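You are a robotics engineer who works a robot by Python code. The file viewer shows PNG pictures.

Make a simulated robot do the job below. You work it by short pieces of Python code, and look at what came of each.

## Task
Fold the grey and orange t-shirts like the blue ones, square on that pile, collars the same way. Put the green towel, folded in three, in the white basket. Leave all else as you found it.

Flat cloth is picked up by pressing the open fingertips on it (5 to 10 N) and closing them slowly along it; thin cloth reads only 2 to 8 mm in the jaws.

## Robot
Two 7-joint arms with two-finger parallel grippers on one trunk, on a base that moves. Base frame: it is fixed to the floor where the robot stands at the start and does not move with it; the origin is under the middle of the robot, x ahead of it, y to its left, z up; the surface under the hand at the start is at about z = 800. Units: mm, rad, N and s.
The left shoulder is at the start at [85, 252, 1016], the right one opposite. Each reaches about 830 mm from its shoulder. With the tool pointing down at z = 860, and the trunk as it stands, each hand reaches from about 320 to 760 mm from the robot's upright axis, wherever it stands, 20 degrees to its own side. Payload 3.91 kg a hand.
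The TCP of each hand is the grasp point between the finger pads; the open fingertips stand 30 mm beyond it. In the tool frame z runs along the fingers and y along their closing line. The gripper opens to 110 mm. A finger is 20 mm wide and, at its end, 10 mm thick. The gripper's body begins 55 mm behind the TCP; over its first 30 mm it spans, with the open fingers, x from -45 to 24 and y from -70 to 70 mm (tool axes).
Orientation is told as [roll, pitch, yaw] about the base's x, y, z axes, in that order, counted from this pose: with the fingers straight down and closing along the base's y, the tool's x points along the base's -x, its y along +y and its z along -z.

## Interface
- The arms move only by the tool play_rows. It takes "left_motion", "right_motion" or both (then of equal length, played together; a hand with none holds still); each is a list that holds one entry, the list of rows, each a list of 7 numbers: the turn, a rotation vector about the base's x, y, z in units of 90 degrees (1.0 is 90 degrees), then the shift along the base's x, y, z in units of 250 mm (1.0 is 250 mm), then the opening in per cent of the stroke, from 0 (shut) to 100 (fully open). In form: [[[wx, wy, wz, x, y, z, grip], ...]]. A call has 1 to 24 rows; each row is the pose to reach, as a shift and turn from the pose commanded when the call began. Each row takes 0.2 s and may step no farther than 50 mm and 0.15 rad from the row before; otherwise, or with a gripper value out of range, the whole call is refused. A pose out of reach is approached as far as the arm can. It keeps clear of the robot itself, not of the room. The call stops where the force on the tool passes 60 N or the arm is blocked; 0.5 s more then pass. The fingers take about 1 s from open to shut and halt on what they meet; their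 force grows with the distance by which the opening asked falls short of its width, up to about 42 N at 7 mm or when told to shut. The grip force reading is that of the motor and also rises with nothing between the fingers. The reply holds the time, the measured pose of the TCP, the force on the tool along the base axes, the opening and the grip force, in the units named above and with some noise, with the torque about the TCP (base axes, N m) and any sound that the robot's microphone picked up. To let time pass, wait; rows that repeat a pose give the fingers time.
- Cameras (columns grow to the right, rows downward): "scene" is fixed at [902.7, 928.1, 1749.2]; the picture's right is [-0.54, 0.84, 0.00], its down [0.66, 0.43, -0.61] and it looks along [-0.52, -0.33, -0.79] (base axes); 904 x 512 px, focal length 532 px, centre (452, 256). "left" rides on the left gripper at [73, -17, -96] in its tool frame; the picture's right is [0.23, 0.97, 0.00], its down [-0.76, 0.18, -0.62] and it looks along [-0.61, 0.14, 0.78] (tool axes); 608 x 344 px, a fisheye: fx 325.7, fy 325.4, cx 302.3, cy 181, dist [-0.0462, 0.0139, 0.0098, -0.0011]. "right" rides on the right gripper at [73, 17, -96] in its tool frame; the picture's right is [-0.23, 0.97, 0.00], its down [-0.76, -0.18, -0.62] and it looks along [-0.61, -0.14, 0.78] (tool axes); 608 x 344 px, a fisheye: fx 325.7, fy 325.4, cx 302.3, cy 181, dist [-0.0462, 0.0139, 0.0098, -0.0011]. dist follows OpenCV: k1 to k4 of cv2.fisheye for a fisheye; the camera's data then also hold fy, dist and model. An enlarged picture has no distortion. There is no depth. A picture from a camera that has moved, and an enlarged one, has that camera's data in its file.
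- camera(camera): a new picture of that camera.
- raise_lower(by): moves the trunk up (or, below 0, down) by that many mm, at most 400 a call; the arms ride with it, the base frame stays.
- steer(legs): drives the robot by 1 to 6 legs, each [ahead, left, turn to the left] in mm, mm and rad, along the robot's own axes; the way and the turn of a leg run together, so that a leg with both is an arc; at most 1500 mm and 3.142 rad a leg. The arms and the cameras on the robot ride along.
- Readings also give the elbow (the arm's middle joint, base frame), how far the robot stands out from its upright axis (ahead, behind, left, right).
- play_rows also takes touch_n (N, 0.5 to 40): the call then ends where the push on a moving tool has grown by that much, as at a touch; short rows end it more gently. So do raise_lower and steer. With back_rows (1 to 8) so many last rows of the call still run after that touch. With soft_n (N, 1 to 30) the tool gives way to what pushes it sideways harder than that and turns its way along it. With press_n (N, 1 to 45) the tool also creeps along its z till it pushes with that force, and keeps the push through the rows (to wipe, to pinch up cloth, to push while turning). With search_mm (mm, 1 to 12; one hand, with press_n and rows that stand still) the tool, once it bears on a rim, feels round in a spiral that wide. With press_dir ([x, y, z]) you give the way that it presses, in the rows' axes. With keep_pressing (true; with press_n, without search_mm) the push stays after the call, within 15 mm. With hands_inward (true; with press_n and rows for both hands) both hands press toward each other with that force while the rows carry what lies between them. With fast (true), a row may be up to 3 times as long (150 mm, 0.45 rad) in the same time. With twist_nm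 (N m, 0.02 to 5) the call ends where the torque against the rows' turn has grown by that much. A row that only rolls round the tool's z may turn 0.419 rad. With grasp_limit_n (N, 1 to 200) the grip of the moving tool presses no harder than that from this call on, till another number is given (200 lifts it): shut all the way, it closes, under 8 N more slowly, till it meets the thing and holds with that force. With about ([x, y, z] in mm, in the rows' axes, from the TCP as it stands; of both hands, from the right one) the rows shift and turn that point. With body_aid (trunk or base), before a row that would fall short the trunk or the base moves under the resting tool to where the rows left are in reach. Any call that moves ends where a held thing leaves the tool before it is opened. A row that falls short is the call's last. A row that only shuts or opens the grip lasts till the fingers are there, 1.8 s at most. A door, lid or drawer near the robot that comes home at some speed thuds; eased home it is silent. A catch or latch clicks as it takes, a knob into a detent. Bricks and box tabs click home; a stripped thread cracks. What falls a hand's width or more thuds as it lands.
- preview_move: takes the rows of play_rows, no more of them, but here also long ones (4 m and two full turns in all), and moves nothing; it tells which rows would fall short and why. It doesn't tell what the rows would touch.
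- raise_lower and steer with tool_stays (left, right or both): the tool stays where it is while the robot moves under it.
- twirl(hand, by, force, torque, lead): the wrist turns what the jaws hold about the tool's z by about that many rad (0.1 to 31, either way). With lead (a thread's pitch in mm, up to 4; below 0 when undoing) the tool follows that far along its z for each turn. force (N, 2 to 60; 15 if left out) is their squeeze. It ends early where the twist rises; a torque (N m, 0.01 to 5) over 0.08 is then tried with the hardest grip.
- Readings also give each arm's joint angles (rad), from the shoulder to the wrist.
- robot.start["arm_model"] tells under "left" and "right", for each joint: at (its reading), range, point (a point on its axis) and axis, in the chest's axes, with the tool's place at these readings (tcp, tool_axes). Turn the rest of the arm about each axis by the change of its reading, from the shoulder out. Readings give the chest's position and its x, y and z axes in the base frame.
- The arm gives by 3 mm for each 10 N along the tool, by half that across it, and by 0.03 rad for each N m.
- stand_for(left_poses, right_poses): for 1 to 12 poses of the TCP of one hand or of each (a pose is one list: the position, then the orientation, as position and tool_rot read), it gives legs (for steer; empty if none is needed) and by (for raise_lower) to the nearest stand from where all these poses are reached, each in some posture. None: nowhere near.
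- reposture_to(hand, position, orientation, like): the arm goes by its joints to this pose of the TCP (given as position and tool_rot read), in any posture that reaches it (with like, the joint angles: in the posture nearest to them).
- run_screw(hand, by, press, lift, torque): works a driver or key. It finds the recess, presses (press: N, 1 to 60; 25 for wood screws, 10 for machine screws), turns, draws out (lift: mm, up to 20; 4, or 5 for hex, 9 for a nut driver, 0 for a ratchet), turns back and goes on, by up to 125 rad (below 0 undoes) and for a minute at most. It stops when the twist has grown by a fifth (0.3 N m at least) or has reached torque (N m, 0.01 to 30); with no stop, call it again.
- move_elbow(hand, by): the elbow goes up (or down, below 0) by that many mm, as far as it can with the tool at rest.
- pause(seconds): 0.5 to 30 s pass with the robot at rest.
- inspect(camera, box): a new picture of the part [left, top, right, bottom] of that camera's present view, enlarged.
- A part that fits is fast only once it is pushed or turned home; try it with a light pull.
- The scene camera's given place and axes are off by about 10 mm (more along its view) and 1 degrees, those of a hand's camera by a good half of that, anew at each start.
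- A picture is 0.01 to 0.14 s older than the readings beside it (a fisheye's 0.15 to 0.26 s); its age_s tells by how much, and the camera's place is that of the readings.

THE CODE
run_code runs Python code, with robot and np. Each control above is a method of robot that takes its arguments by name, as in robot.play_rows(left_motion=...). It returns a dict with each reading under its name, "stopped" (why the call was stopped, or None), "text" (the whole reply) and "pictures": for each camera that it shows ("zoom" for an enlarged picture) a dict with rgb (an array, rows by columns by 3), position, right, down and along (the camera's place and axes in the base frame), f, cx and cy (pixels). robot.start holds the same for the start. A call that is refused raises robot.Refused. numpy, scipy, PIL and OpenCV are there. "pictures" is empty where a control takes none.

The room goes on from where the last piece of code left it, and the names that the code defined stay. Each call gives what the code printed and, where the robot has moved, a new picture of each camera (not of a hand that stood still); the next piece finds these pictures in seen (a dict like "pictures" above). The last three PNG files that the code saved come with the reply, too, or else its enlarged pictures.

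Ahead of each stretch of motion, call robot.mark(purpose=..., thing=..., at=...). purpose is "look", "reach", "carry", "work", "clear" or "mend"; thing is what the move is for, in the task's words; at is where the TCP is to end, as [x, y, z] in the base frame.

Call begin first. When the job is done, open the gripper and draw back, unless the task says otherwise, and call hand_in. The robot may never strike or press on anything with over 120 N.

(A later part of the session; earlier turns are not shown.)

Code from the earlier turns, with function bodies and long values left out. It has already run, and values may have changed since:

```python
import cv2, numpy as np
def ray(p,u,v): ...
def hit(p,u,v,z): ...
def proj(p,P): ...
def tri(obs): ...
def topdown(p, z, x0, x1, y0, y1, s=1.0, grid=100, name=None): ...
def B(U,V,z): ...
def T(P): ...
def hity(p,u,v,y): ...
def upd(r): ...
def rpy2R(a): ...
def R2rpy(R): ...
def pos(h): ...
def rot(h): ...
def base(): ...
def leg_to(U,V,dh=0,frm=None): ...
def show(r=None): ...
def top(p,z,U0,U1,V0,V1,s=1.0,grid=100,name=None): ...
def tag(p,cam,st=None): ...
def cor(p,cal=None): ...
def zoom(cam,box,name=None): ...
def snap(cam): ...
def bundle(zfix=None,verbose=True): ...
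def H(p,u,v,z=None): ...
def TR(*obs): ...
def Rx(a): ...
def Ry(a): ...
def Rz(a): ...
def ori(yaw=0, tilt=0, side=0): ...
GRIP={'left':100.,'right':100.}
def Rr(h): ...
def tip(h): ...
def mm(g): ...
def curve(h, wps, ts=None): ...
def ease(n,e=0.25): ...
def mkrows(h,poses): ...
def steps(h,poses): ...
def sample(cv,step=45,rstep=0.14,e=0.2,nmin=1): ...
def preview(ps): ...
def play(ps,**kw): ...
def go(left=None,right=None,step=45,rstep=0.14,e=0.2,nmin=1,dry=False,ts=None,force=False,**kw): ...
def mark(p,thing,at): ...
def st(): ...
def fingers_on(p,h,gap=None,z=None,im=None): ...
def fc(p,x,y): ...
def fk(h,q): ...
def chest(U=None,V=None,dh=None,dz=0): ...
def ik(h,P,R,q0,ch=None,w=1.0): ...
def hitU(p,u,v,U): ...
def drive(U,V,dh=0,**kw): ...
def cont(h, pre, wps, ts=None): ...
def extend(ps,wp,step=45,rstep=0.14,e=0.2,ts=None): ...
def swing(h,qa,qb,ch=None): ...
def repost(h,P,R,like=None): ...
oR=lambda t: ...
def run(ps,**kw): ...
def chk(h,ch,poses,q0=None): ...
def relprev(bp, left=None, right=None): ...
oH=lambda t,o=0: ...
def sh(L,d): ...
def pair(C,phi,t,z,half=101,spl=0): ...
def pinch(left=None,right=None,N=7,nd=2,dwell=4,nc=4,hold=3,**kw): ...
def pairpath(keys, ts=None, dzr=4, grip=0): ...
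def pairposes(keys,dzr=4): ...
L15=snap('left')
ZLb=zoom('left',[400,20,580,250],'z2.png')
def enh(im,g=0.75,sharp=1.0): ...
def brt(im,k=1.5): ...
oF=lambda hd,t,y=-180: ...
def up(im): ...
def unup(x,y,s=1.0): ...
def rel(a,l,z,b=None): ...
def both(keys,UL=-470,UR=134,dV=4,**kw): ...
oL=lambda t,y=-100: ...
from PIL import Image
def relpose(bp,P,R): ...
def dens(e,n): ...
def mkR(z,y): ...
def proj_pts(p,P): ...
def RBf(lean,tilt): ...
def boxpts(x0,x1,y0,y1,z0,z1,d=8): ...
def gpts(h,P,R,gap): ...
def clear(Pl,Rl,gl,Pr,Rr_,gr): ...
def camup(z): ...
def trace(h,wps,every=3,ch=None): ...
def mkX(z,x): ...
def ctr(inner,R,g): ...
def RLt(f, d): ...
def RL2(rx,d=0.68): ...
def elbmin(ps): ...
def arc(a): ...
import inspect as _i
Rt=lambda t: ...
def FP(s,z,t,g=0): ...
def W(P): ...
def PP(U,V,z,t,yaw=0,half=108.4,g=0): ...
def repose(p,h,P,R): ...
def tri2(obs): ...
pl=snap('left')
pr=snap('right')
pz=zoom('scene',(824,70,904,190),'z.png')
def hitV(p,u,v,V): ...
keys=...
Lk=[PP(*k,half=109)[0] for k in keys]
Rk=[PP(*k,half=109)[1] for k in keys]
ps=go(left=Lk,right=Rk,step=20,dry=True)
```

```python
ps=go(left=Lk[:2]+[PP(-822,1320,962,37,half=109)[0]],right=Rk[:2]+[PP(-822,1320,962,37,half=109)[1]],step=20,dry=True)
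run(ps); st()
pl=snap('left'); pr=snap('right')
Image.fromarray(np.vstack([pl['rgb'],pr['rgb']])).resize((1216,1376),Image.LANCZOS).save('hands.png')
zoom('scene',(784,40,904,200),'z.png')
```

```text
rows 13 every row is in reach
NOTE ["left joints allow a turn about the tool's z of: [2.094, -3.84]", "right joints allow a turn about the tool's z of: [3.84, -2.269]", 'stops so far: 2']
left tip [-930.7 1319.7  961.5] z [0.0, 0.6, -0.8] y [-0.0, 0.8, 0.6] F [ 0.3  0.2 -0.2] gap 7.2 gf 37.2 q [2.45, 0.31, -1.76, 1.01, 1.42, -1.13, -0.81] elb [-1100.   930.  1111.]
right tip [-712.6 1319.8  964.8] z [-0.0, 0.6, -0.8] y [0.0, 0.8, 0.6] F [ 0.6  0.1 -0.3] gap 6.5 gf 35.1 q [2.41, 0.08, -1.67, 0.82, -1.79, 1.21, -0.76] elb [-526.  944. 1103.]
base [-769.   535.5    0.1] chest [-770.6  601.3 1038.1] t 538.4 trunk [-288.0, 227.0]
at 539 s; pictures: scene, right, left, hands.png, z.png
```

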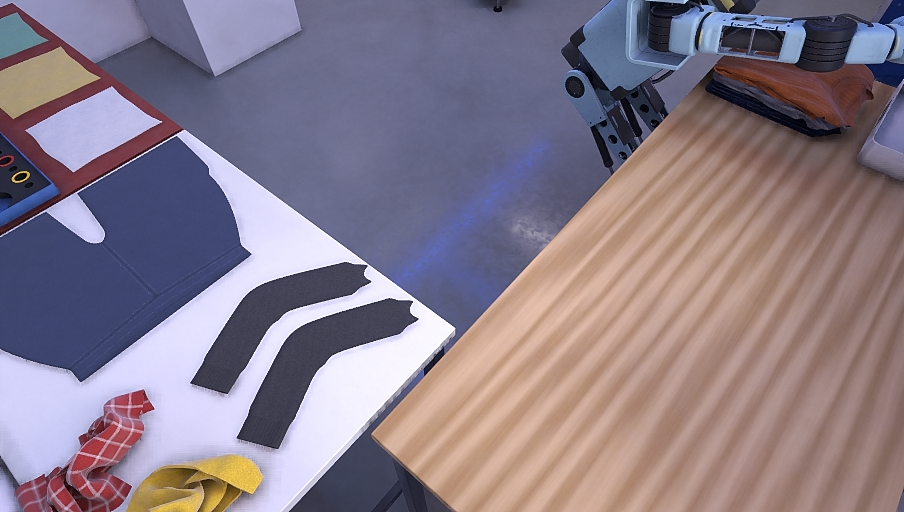

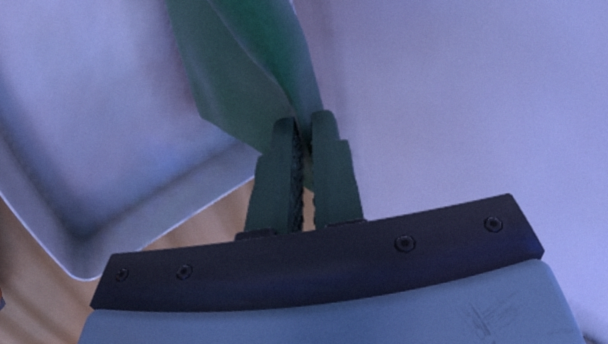

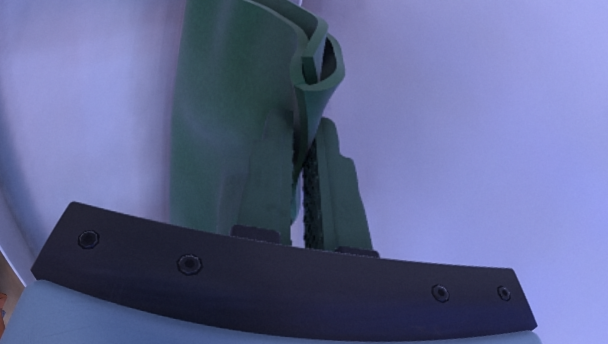

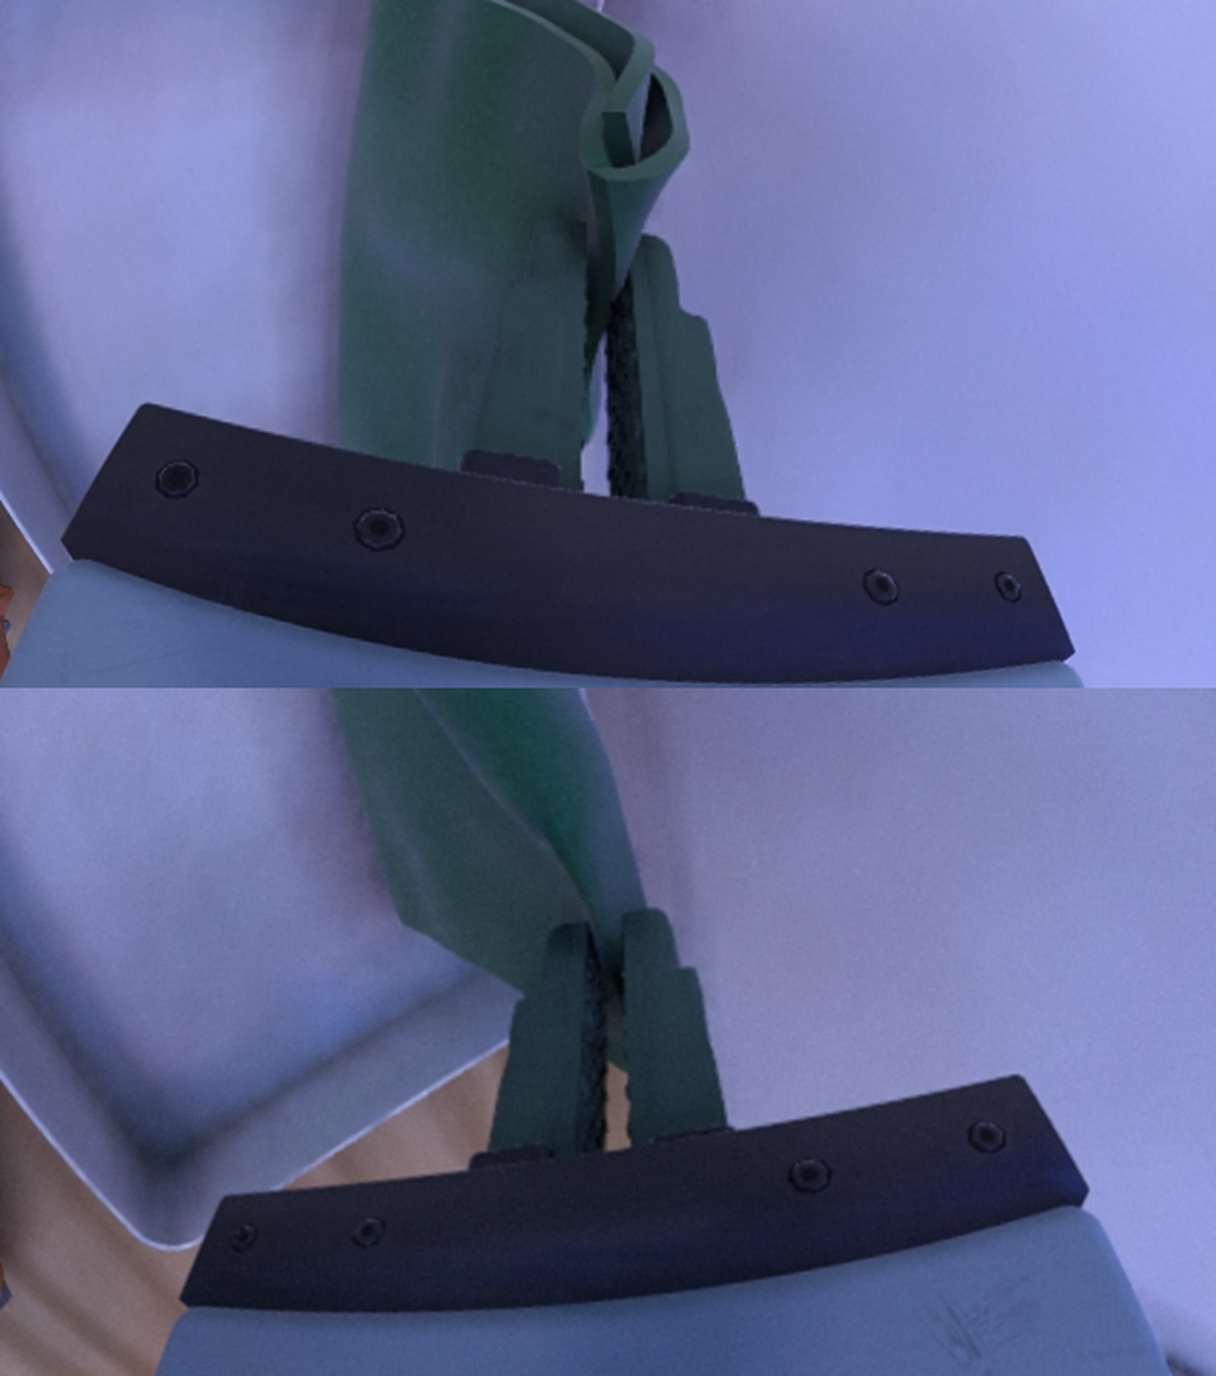

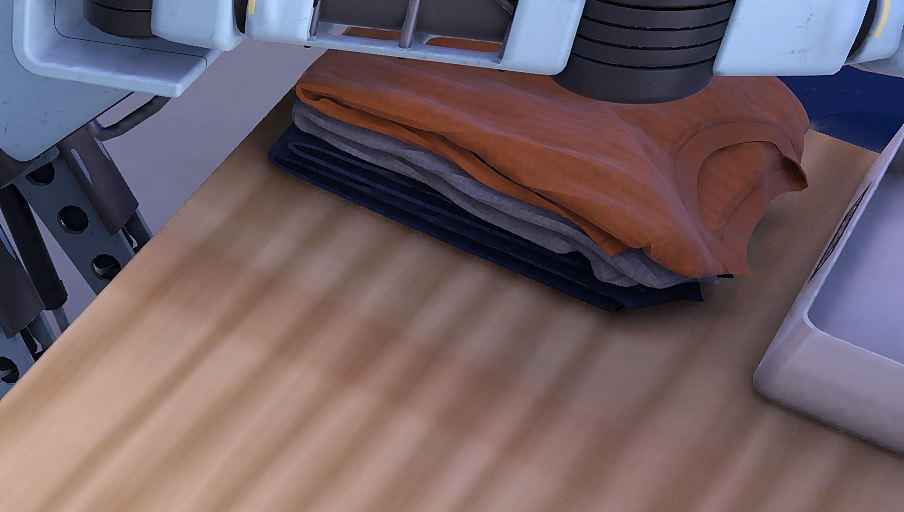

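```python
print('bottom right corner',H(pr,201,117,815).round(),' bottom edge left',H(pl,172,100,818).round())
keys=[(-822,1314,943,36),(-822,1290,918,33),(-822,1256,888,28)]
Lk=[PP(*k,half=109)[0] for k in keys]; Rk=[PP(*k,half=109)[1] for k in keys]
go(left=Lk,right=Rk,step=15); st()
pl=snap('left'); pr=snap('right')
Image.fromarray(np.vstack([pl['rgb'],pr['rgb']])).resize((1216,1376),Image.LANCZOS).save('hands.png')
```

```text
bottom right corner [-687. 1305.  815.]  bottom edge left [-877. 1310.  818.]
NOTE ["left joints allow a turn about the tool's z of: [2.269, -3.665]", "right joints allow a turn about the tool's z of: [3.665, -2.443]", 'stops so far: 2']
left tip [-931.5 1256.6  888.4] z [-0.0, 0.47, -0.88] y [0.0, 0.88, 0.47] F [0.1 0.4 0.2] gap 7.2 gf 37.8 q [2.41, 0.43, -1.8, 1.29, 1.43, -1.19, -0.66] elb [-1136.   923.  1095.]
right tip [-713.6 1256.2  891.7] z [0.0, 0.47, -0.88] y [-0.0, 0.88, 0.47] F [0.5 0.2 0.1] gap 6.5 gf 34.4 q [2.35, 0.2, -1.7, 1.15, -1.78, 1.28, -0.56] elb [-483.  946. 1084.]
base [-769.   535.5    0.1] chest [-770.6  601.2 1038.8] t 541.2 trunk [-288.0, 227.0]
at 541 s; pictures: scene, right, left, hands.png
```

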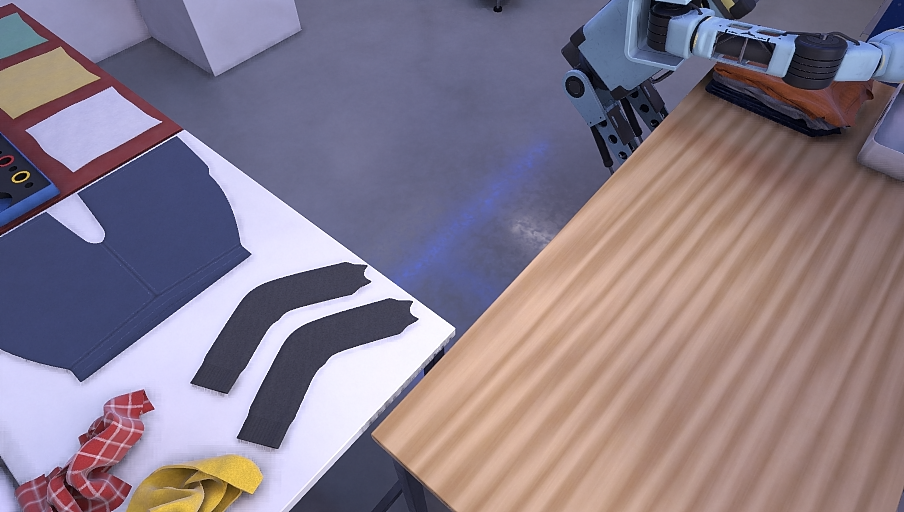

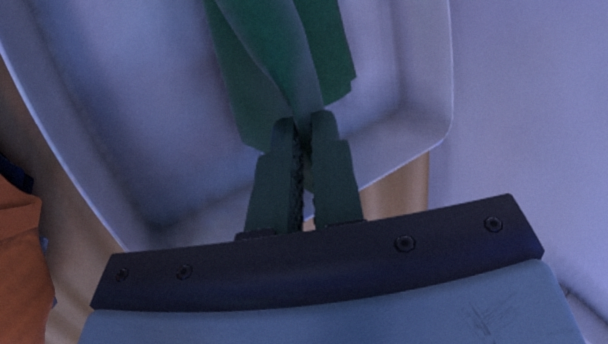

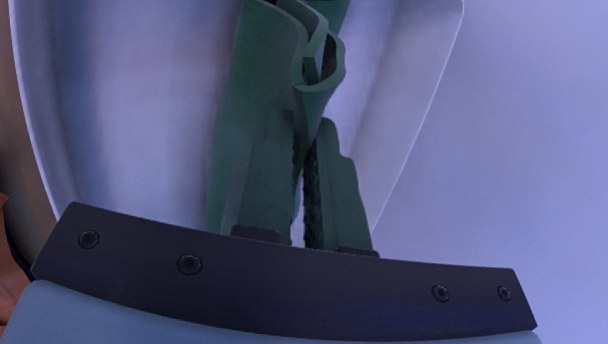

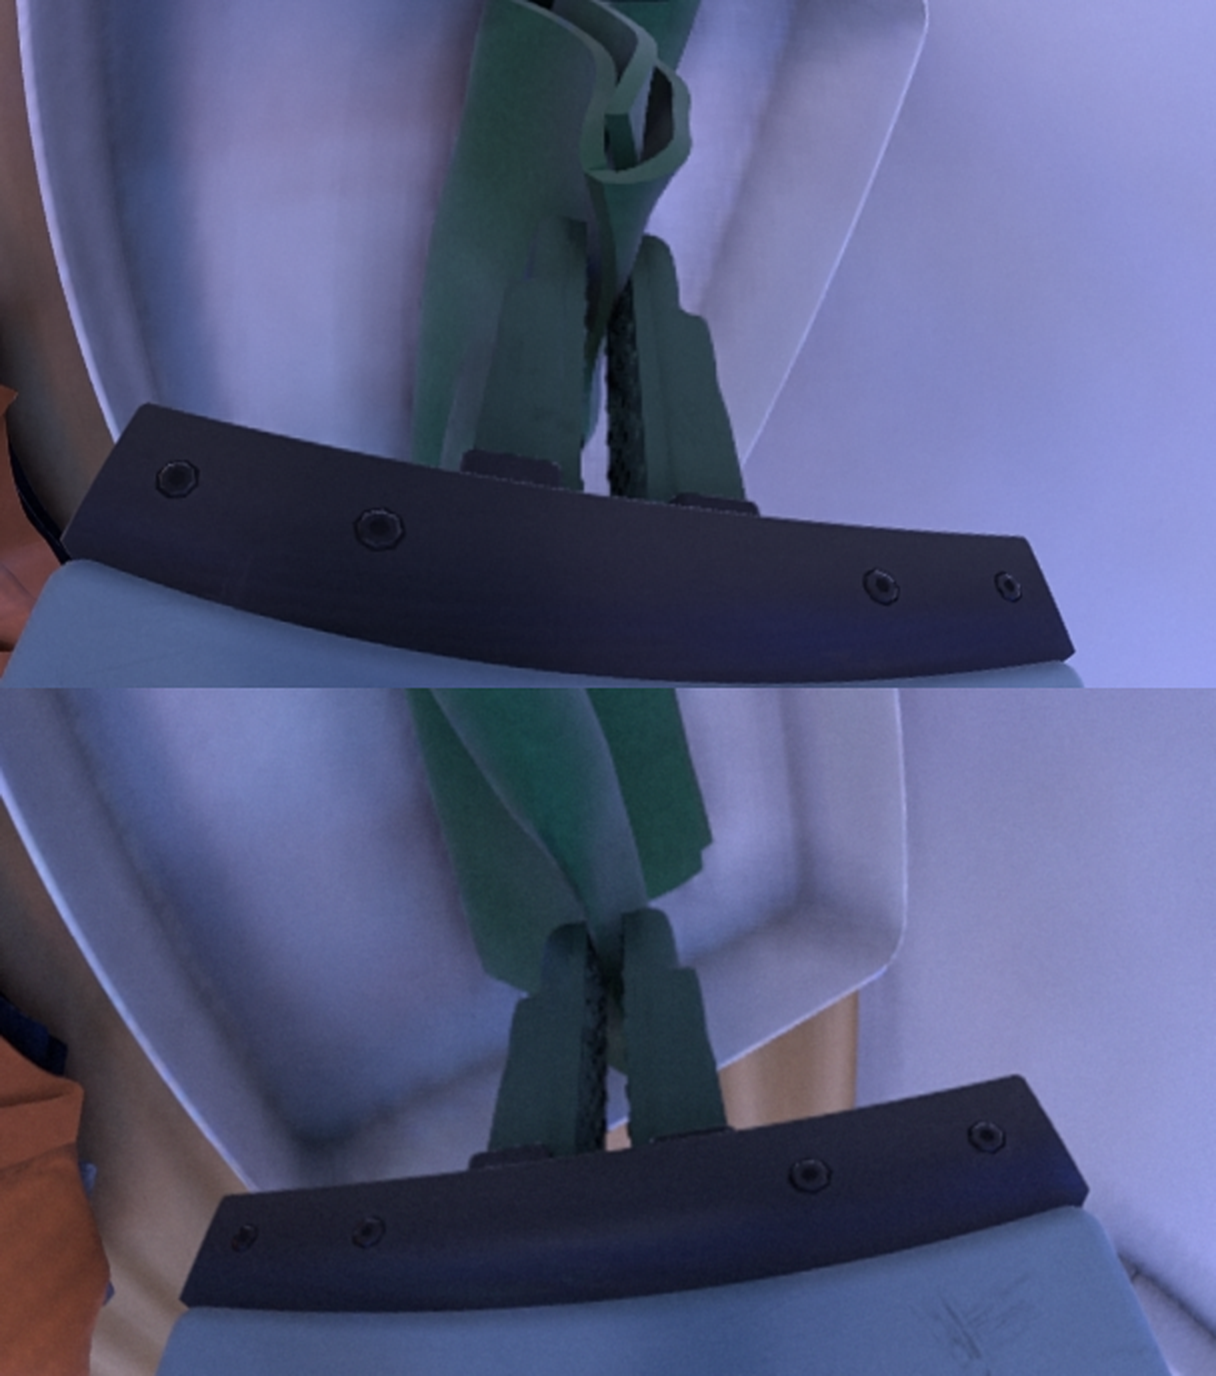

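```python
print('far fold R',H(pr,356,77,818).round(),H(pr,337,1,818).round(),'L',H(pl,350,1,818).round())
print('floor far edge',H(pr,400,100,803).round(),'near',H(pr,155,228,803).round(),'far-left rim',H(pl,463,12,870).round(),'near rim',H(pl,15,60,870).round(),H(pr,60,165,870).round())
print('collar',TR((pl,8,195),(pr,40,197)))
for Ve,t in((1200,14),(1195,13),(1190,12)):
  for h,i in(('left',0),('right',1)):
    P,R,g=PP(-822,Ve,828,t,half=109)[i]; G_=gpts(h,P,R,26)
    m=(G_[:,1]<1112)&(G_[:,0]>-950)&(G_[:,0]<-660); a=(G_[m,2].min()) if m.any() else 999
    m=(G_[:,1]<1150); print(Ve,t,h,round(a),round(G_[m,2].min()),G_[G_[:,2]<875,1].min().round())
```

```text
far fold R [-696. 1334.  818.] [-758. 1330.  818.] L [-986. 1319.  818.]
floor far edge [-651. 1388.  803.] near [-643. 1146.  803.] far-left rim [-1007.  1367.   870.] near rim [-966. 1140.  870.] [-746. 1141.  870.]
collar (array([-623.5,  925.8,  528. ]), array([10., 10.]))
1200 14 left 894 894 1159.0
1200 14 right 897 897 1160.0
1195 13 left 895 895 1156.0
1195 13 right 899 899 1156.0
1190 12 left 897 883 1152.0
1190 12 right 900 887 1152.0
at 541 s; pictures: none, as the robot has not moved
```

```python
keys=[(-822,1218,856,20),(-822,1196,827,13)]
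Lk=[PP(*k,half=109)[0] for k in keys]; Rk=[PP(*k,half=109)[1] for k in keys]
mark('carry','green towel',(-822,1196,827))
go(left=Lk,right=Rk,step=14); st()
pl=snap('left'); pr=snap('right')
Image.fromarray(np.vstack([pl['rgb'],pr['rgb']])).resize((1216,1376),Image.LANCZOS).save('hands.png')
zoom('scene',(784,40,904,200),'z.png')
```

```text
NOTE ["left joints allow a turn about the tool's z of: [2.269, -3.665]", "right joints allow a turn about the tool's z of: [3.491, -2.269]", 'stops so far: 2']
left tip [-930.4 1195.9  827.4] z [-0.0, 0.23, -0.97] y [0.01, 0.97, 0.23] F [0.2 0.3 0.4] gap 7.2 gf 37.1 q [2.35, 0.44, -1.83, 1.34, 1.6, -1.29, -0.68] elb [-1141.   925.  1077.]
right tip [-712.4 1196.6  831.2] z [-0.0, 0.23, -0.97] y [-0.0, 0.97, 0.23] F [ 0.8 -0.   0.1] gap 6.5 gf 34.1 q [2.28, 0.22, -1.71, 1.2, -1.62, 1.38, -0.58] elb [-475.  950. 1060.]
base [-769.   535.5    0.1] chest [-770.5  601.3 1038.3] t 543.3 trunk [-288.0, 227.0]
at 543 s; pictures: scene, right, left, hands.png, z.png
```

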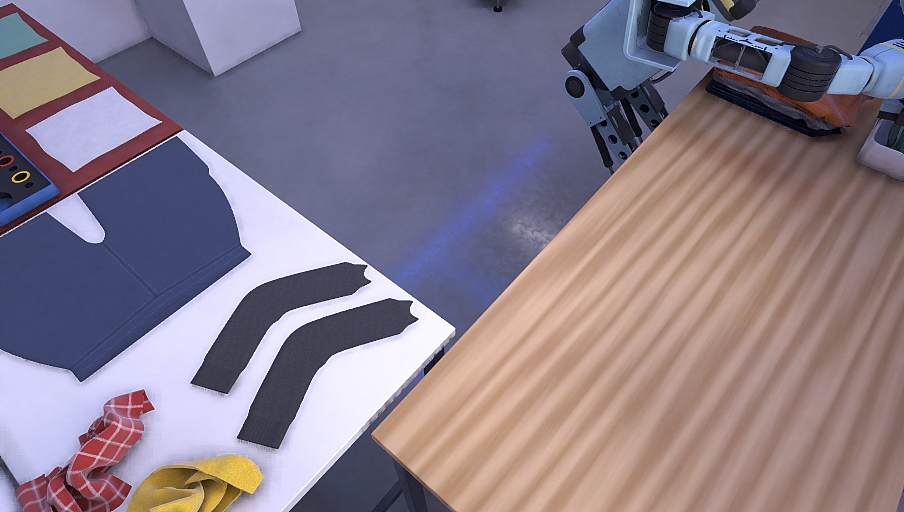

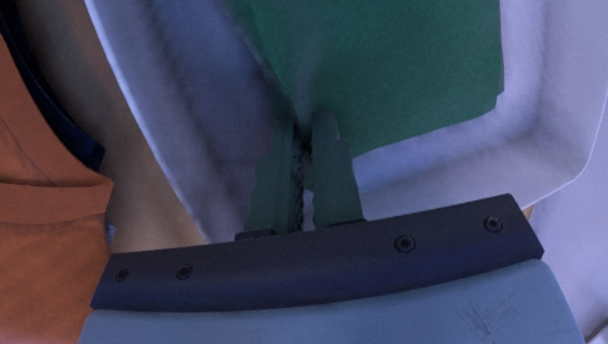

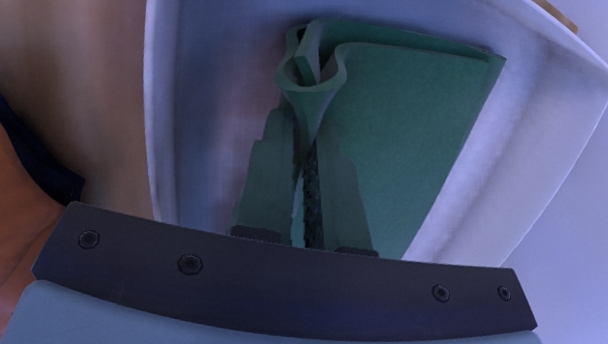

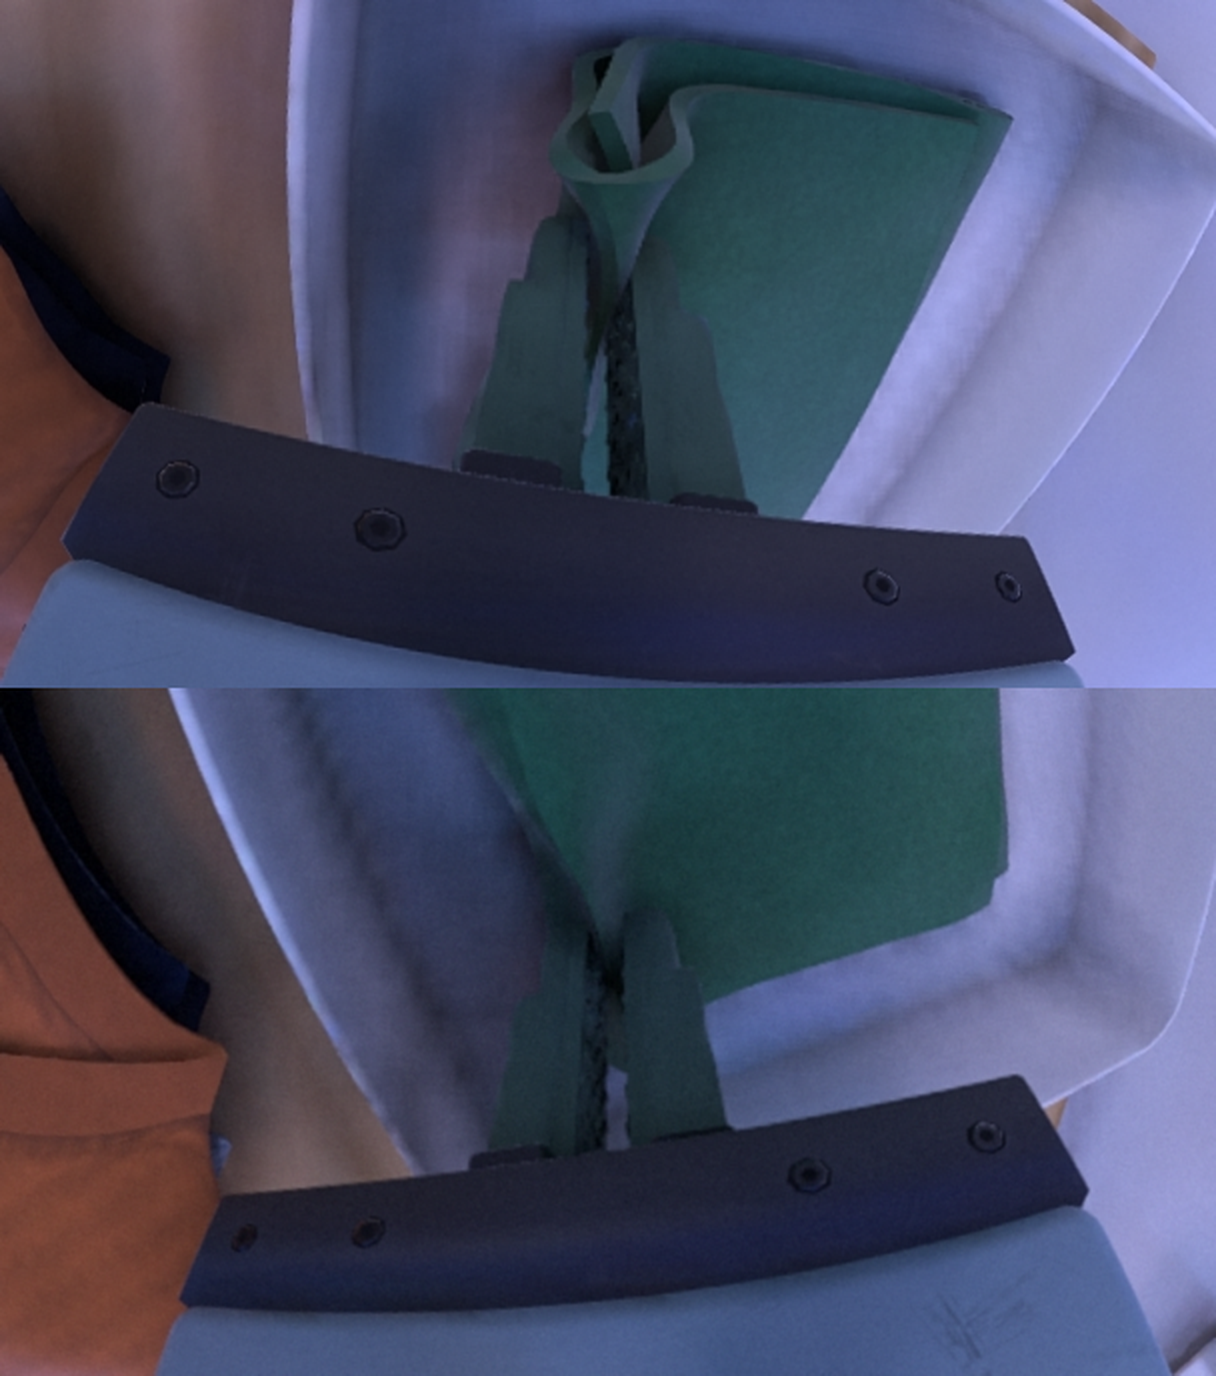

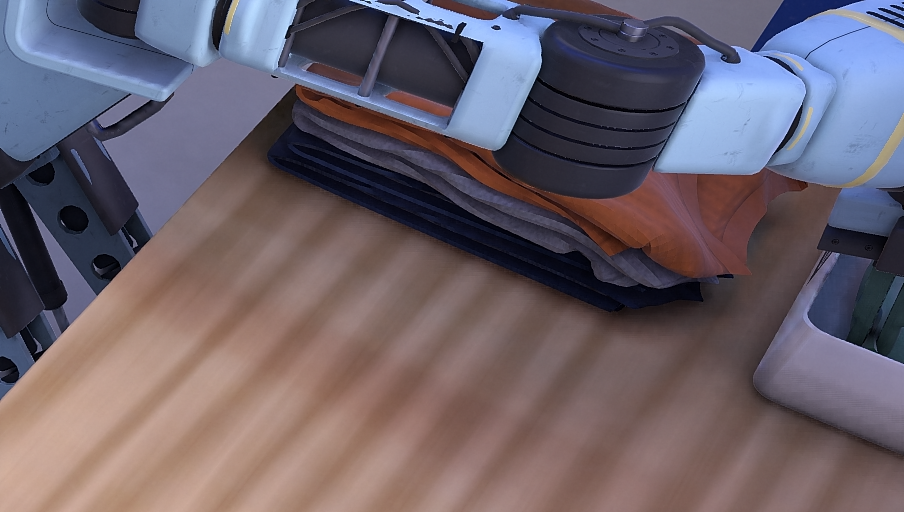

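```python
mark('clear','green towel',(-822,1170,1010))
keys=[(-822,1192,839,13,0,109,mm(27)),(-822,1184,862,12,0,109,mm(28)),(-822,1176,900,10,0,109,mm(34)),(-822,1170,1010,6,0,112,100)]
Lk=[PP(*k)[0] for k in keys]; Rk=[PP(*k)[1] for k in keys]
g0=dict(GRIP); GRIP['left']=GRIP['right']=mm(26)
ps=go(left=Lk,right=Rk,step=26,dry=True); GRIP.update(g0)
for h in ps: ps[h]=[(tip(h),Rr(h),mm(26))]+ps[h]
for P,R,g in ps['left']:
    G_=gpts('left',P,R,g*1.1); m=G_[:,2]<873
    print(P.round(),round(g),G_[m,1].min().round() if m.any() else None)
print(clear(ps['left'][-1][0],ps['left'][-1][1],110,ps['right'][-1][0],ps['right'][-1][1],110),elbmin(ps))
```

```text
rows 9 every row is in reach
[-930. 1196.  827.] 24 1157.0
[-931. 1194.  834.] 24 1156.0
[-931. 1186.  854.] 25 1152.0
[-931. 1180.  879.] 28 None
[-931. 1176.  904.] 34 None
[-931. 1173.  930.] 50 None
[-932. 1172.  956.] 66 None
[-933. 1170.  981.] 82 None
[-934. 1170. 1003.] 96 None
[-934. 1170. 1010.] 100 None
(78, array([-808., 1151., 1143.])) {'left': 1077, 'right': 1060}
at 543 s; pictures: scene
```

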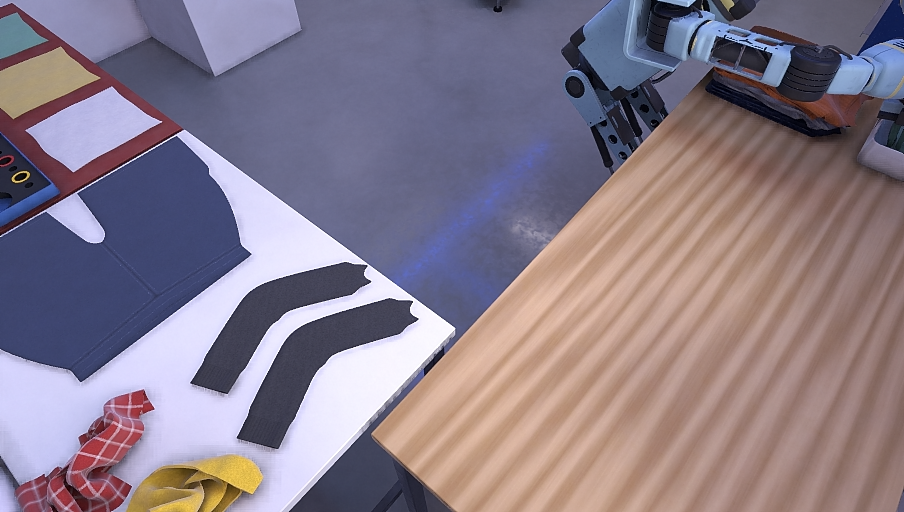

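```python
run(ps); st()
pl=snap('left'); pr=snap('right')
Image.fromarray(np.vstack([pl['rgb'],pr['rgb']])).resize((1216,1376),Image.LANCZOS).save('hands.png')
a=top(cor(pl),818,-1030,-600,1100,1420,2.0,50,'tl.png'); b=top(cor(pr),818,-1030,-600,1100,1420,2.0,50,'tr.png')
```

```text
NOTE ["left joints allow a turn about the tool's z of: [2.094, -4.014]", "right joints allow a turn about the tool's z of: [3.84, -2.269]", 'stops so far: 2']
left tip [-933.9 1169.3 1010.2] z [0.01, 0.1, -0.99] y [-0.0, 0.99, 0.1] F [-0.   0.4  0.2] gap 109.4 gf 0.0 q [2.58, 0.38, -1.67, 1.12, 1.83, -1.71, -0.83] elb [-1119.   910.  1154.]
right tip [-709.4 1169.6 1012.8] z [0.0, 0.1, -1.0] y [0.0, 1.0, 0.1] F [ 1.  -0.1 -0.1] gap 110.2 gf 0.0 q [2.53, 0.13, -1.55, 0.94, -1.39, 1.77, -0.74] elb [-507.  932. 1146.]
base [-769.   535.5    0.1] chest [-770.6  601.4 1038.6] t 545.9 trunk [-288.0, 227.0]
at 546 s; pictures: scene, right, left, hands.png, tl.png, tr.png
```

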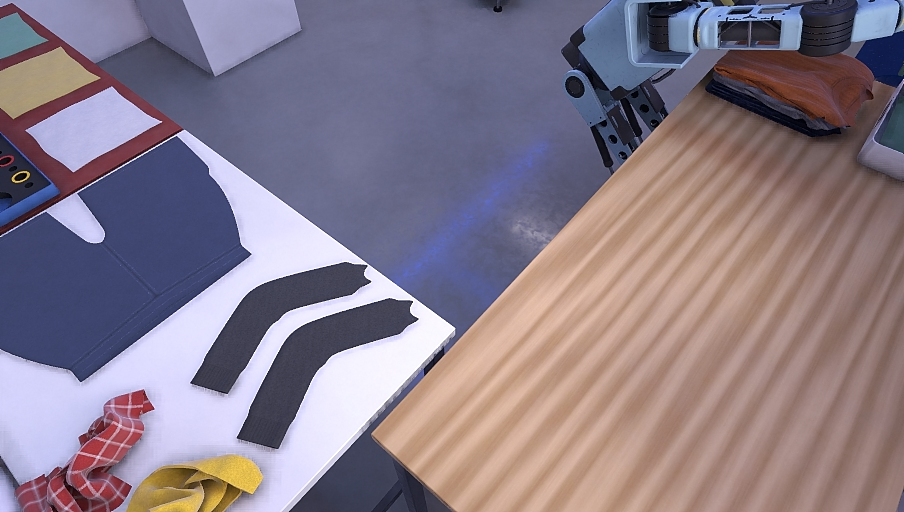

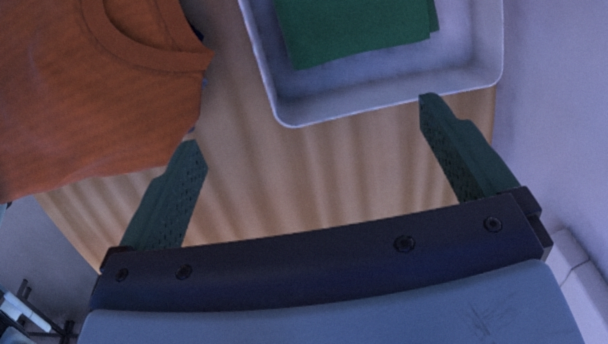

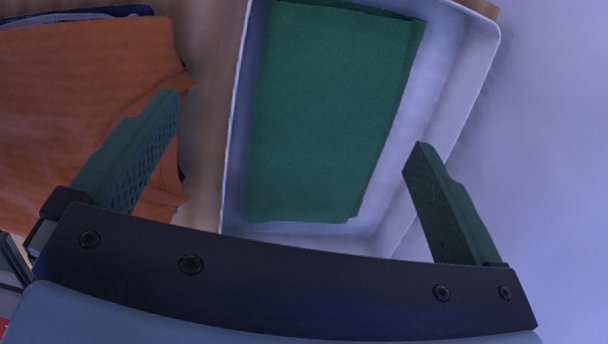

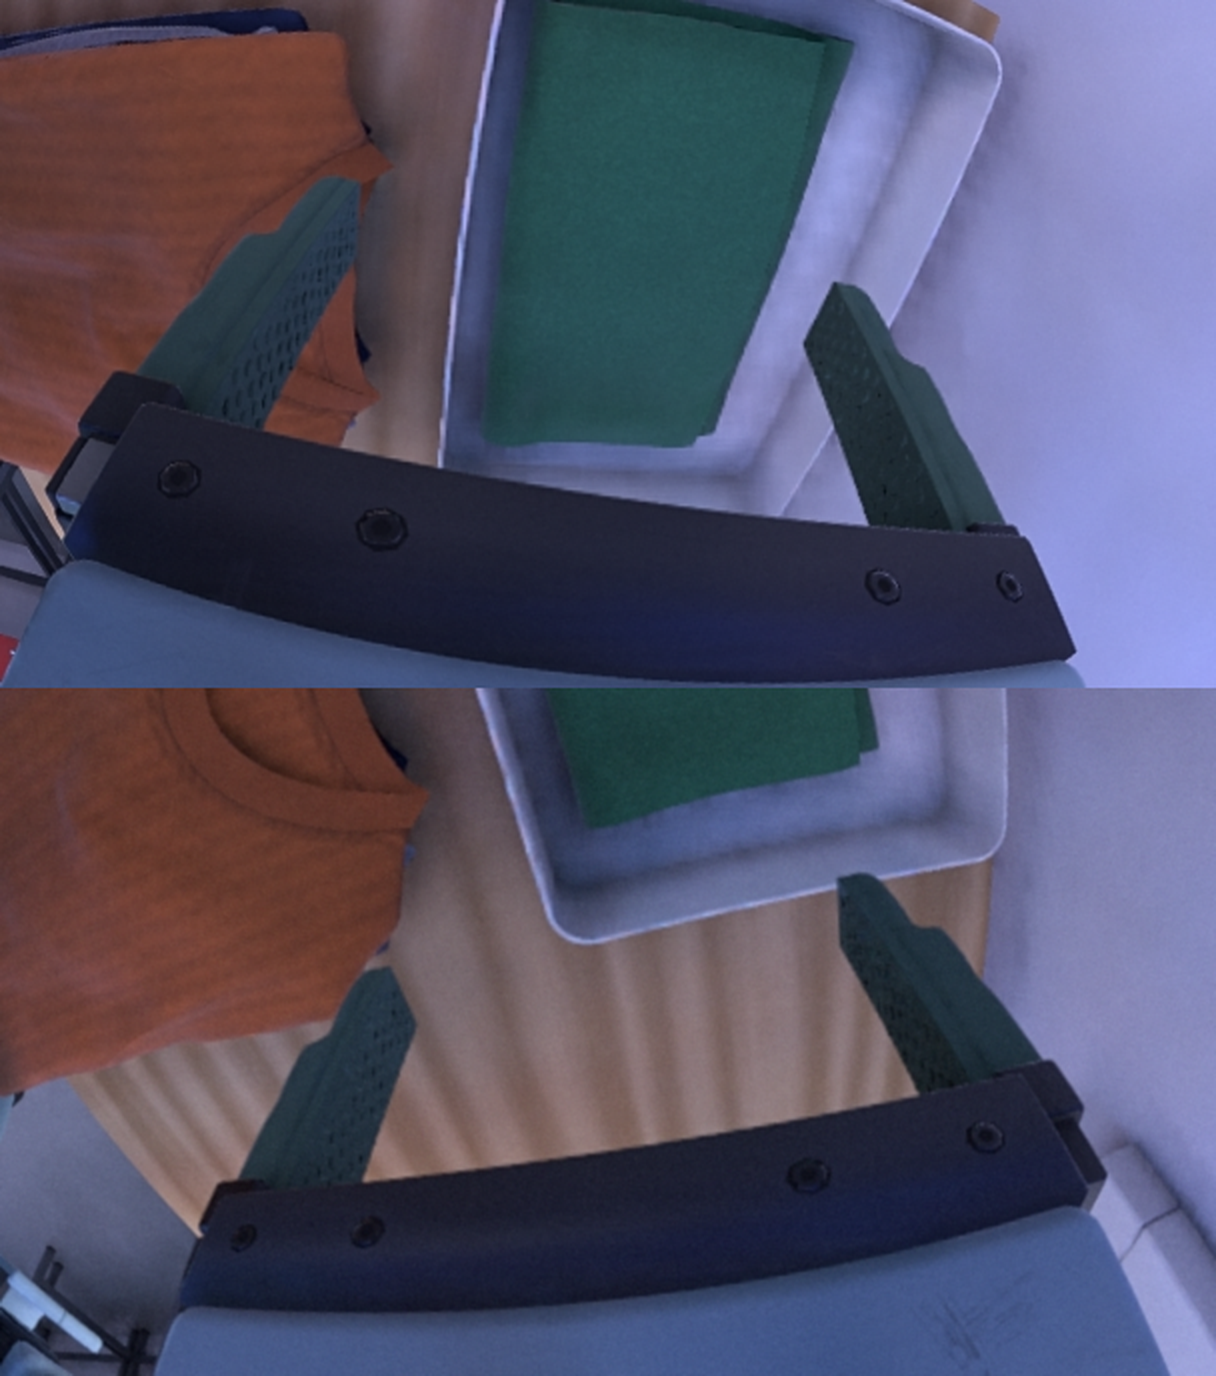

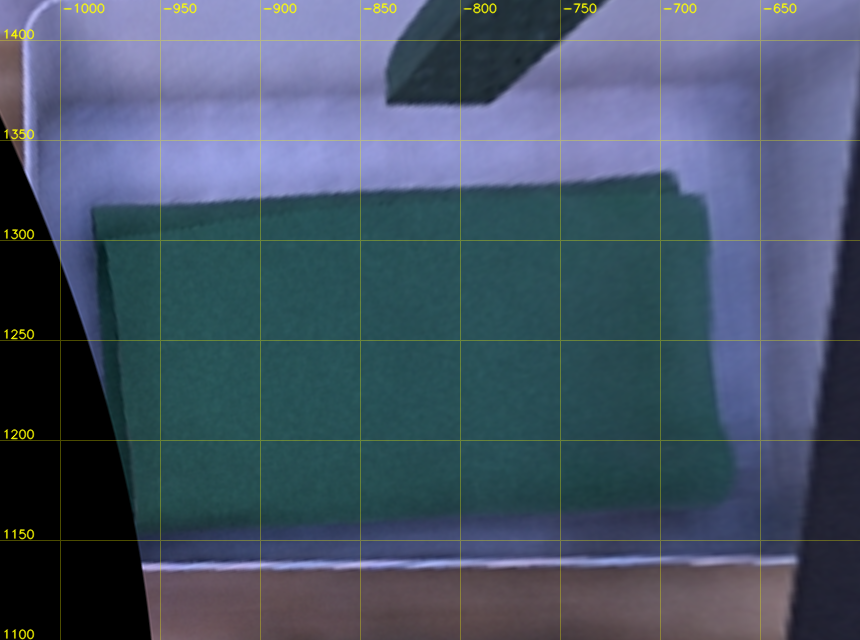

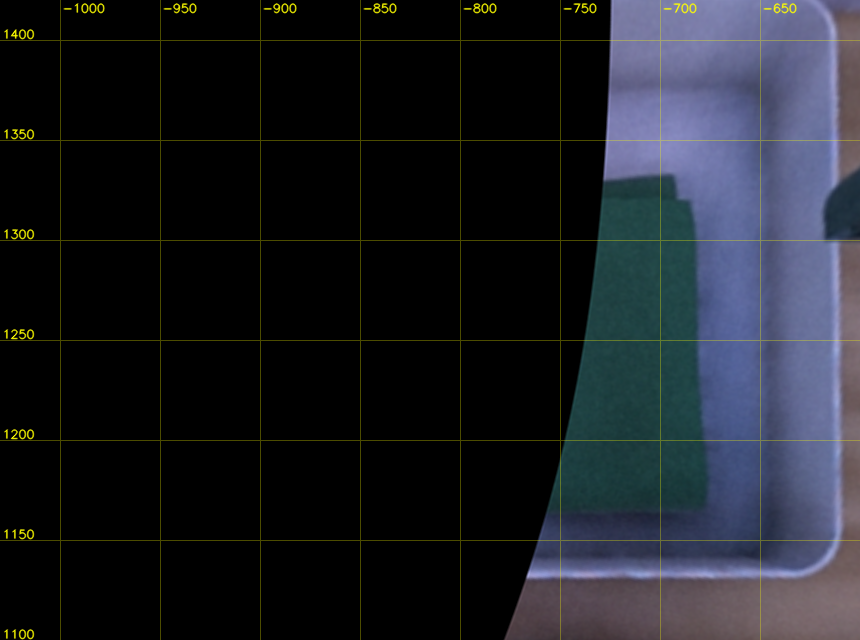

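```python
mark('clear','green towel',(-822,880,1010))
drive(-769,245,0.0); st()
ps_=snap('scene'); pl=snap('left'); pr=snap('right')
s0=robot.start['pictures']['scene']['rgb']
Image.fromarray(np.vstack([s0,ps_['rgb']])).save('cmp.png')
top(cor(pl),880,-1050,-560,660,1200,1.5,50,'tl.png')
zoom('scene',(690,10,904,190),'z.png')
```

```text
NOTE ['stops so far: 2']
left tip [-931.8  880.7 1010.2] z [0.0, 0.1, -0.99] y [-0.0, 0.99, 0.1] F [-0.1  0.1  0.3] gap 109.4 gf 0.1 q [2.58, 0.38, -1.67, 1.12, 1.83, -1.7, -0.83] elb [-1117.   622.  1154.]
right tip [-707.5  880.3 1013.2] z [0.0, 0.1, -1.0] y [0.0, 0.99, 0.1] F [ 1.  -0.3  0.4] gap 110.2 gf 0.1 q [2.53, 0.13, -1.55, 0.94, -1.39, 1.77, -0.73] elb [-505.  643. 1146.]
base [-768.1  250.2    0.3] chest [-768.8  312.1 1038.5] t 548.2 trunk [-288.0, 227.0]
at 548 s; pictures: scene, right, left, cmp.png, tl.png, z.png
```

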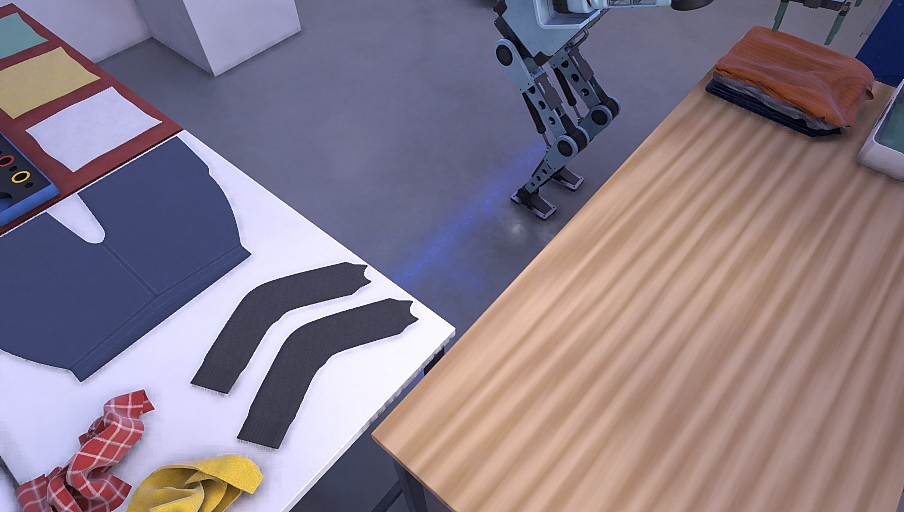

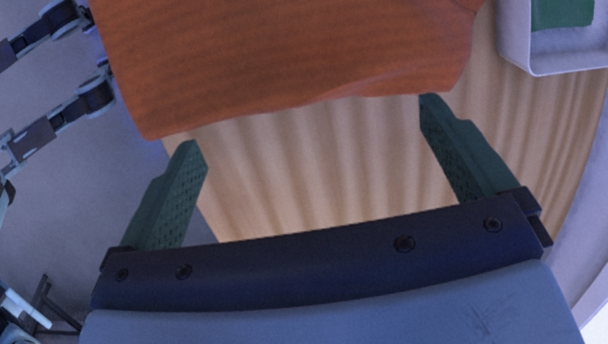

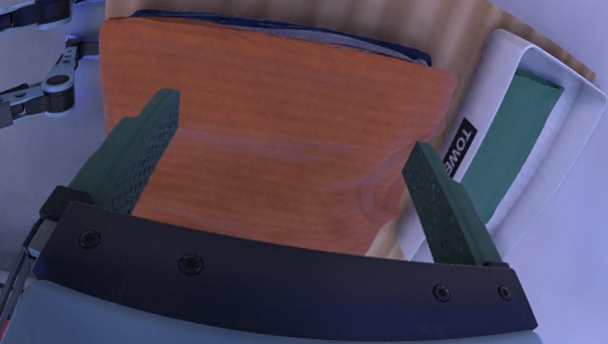

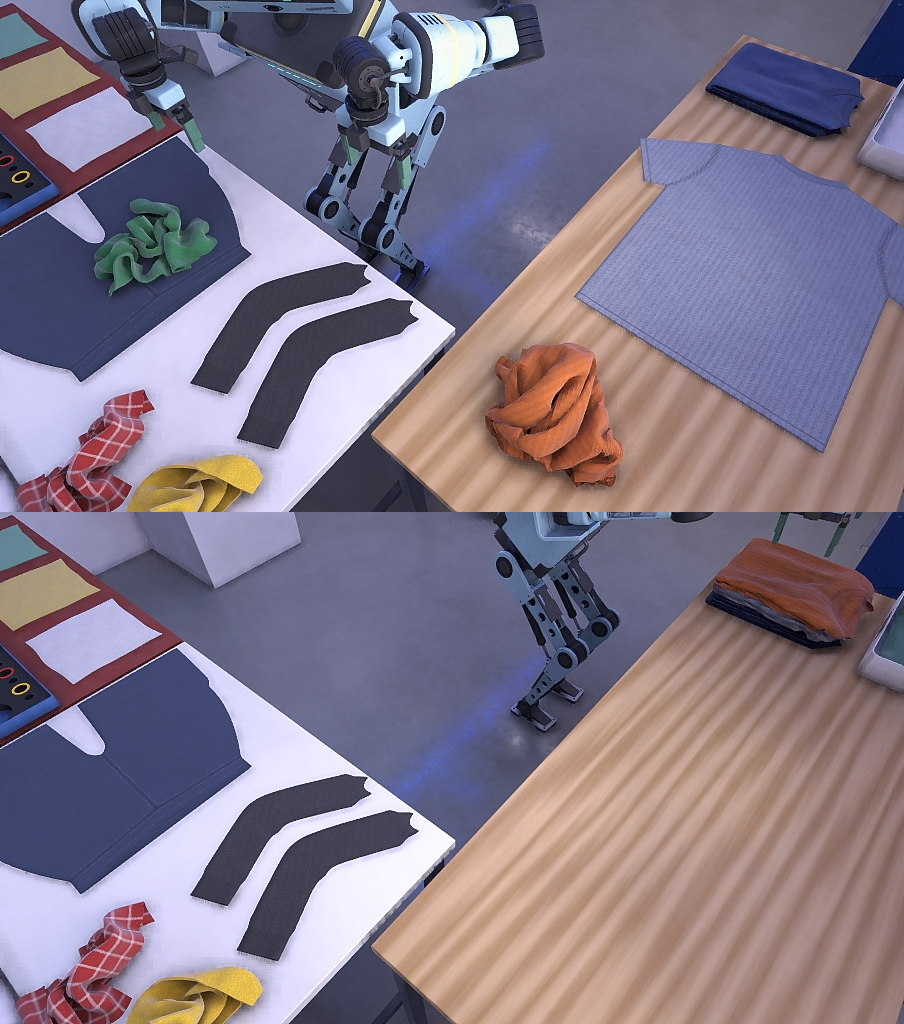

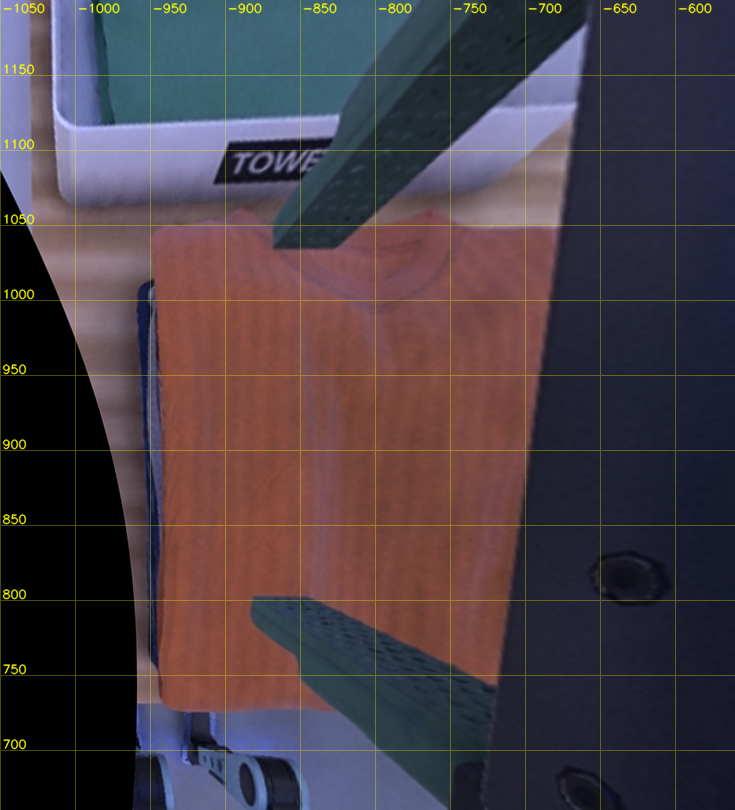

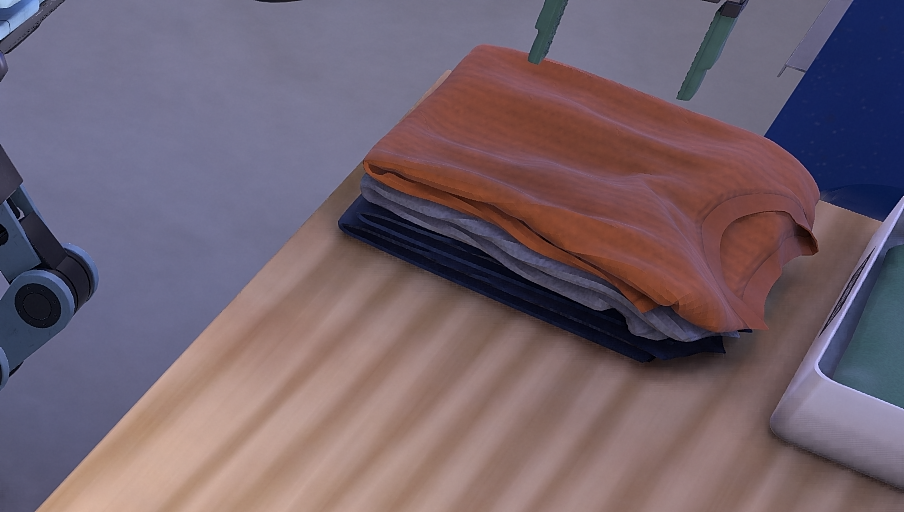

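Request:
hand_in()

```text
Handed in.
```

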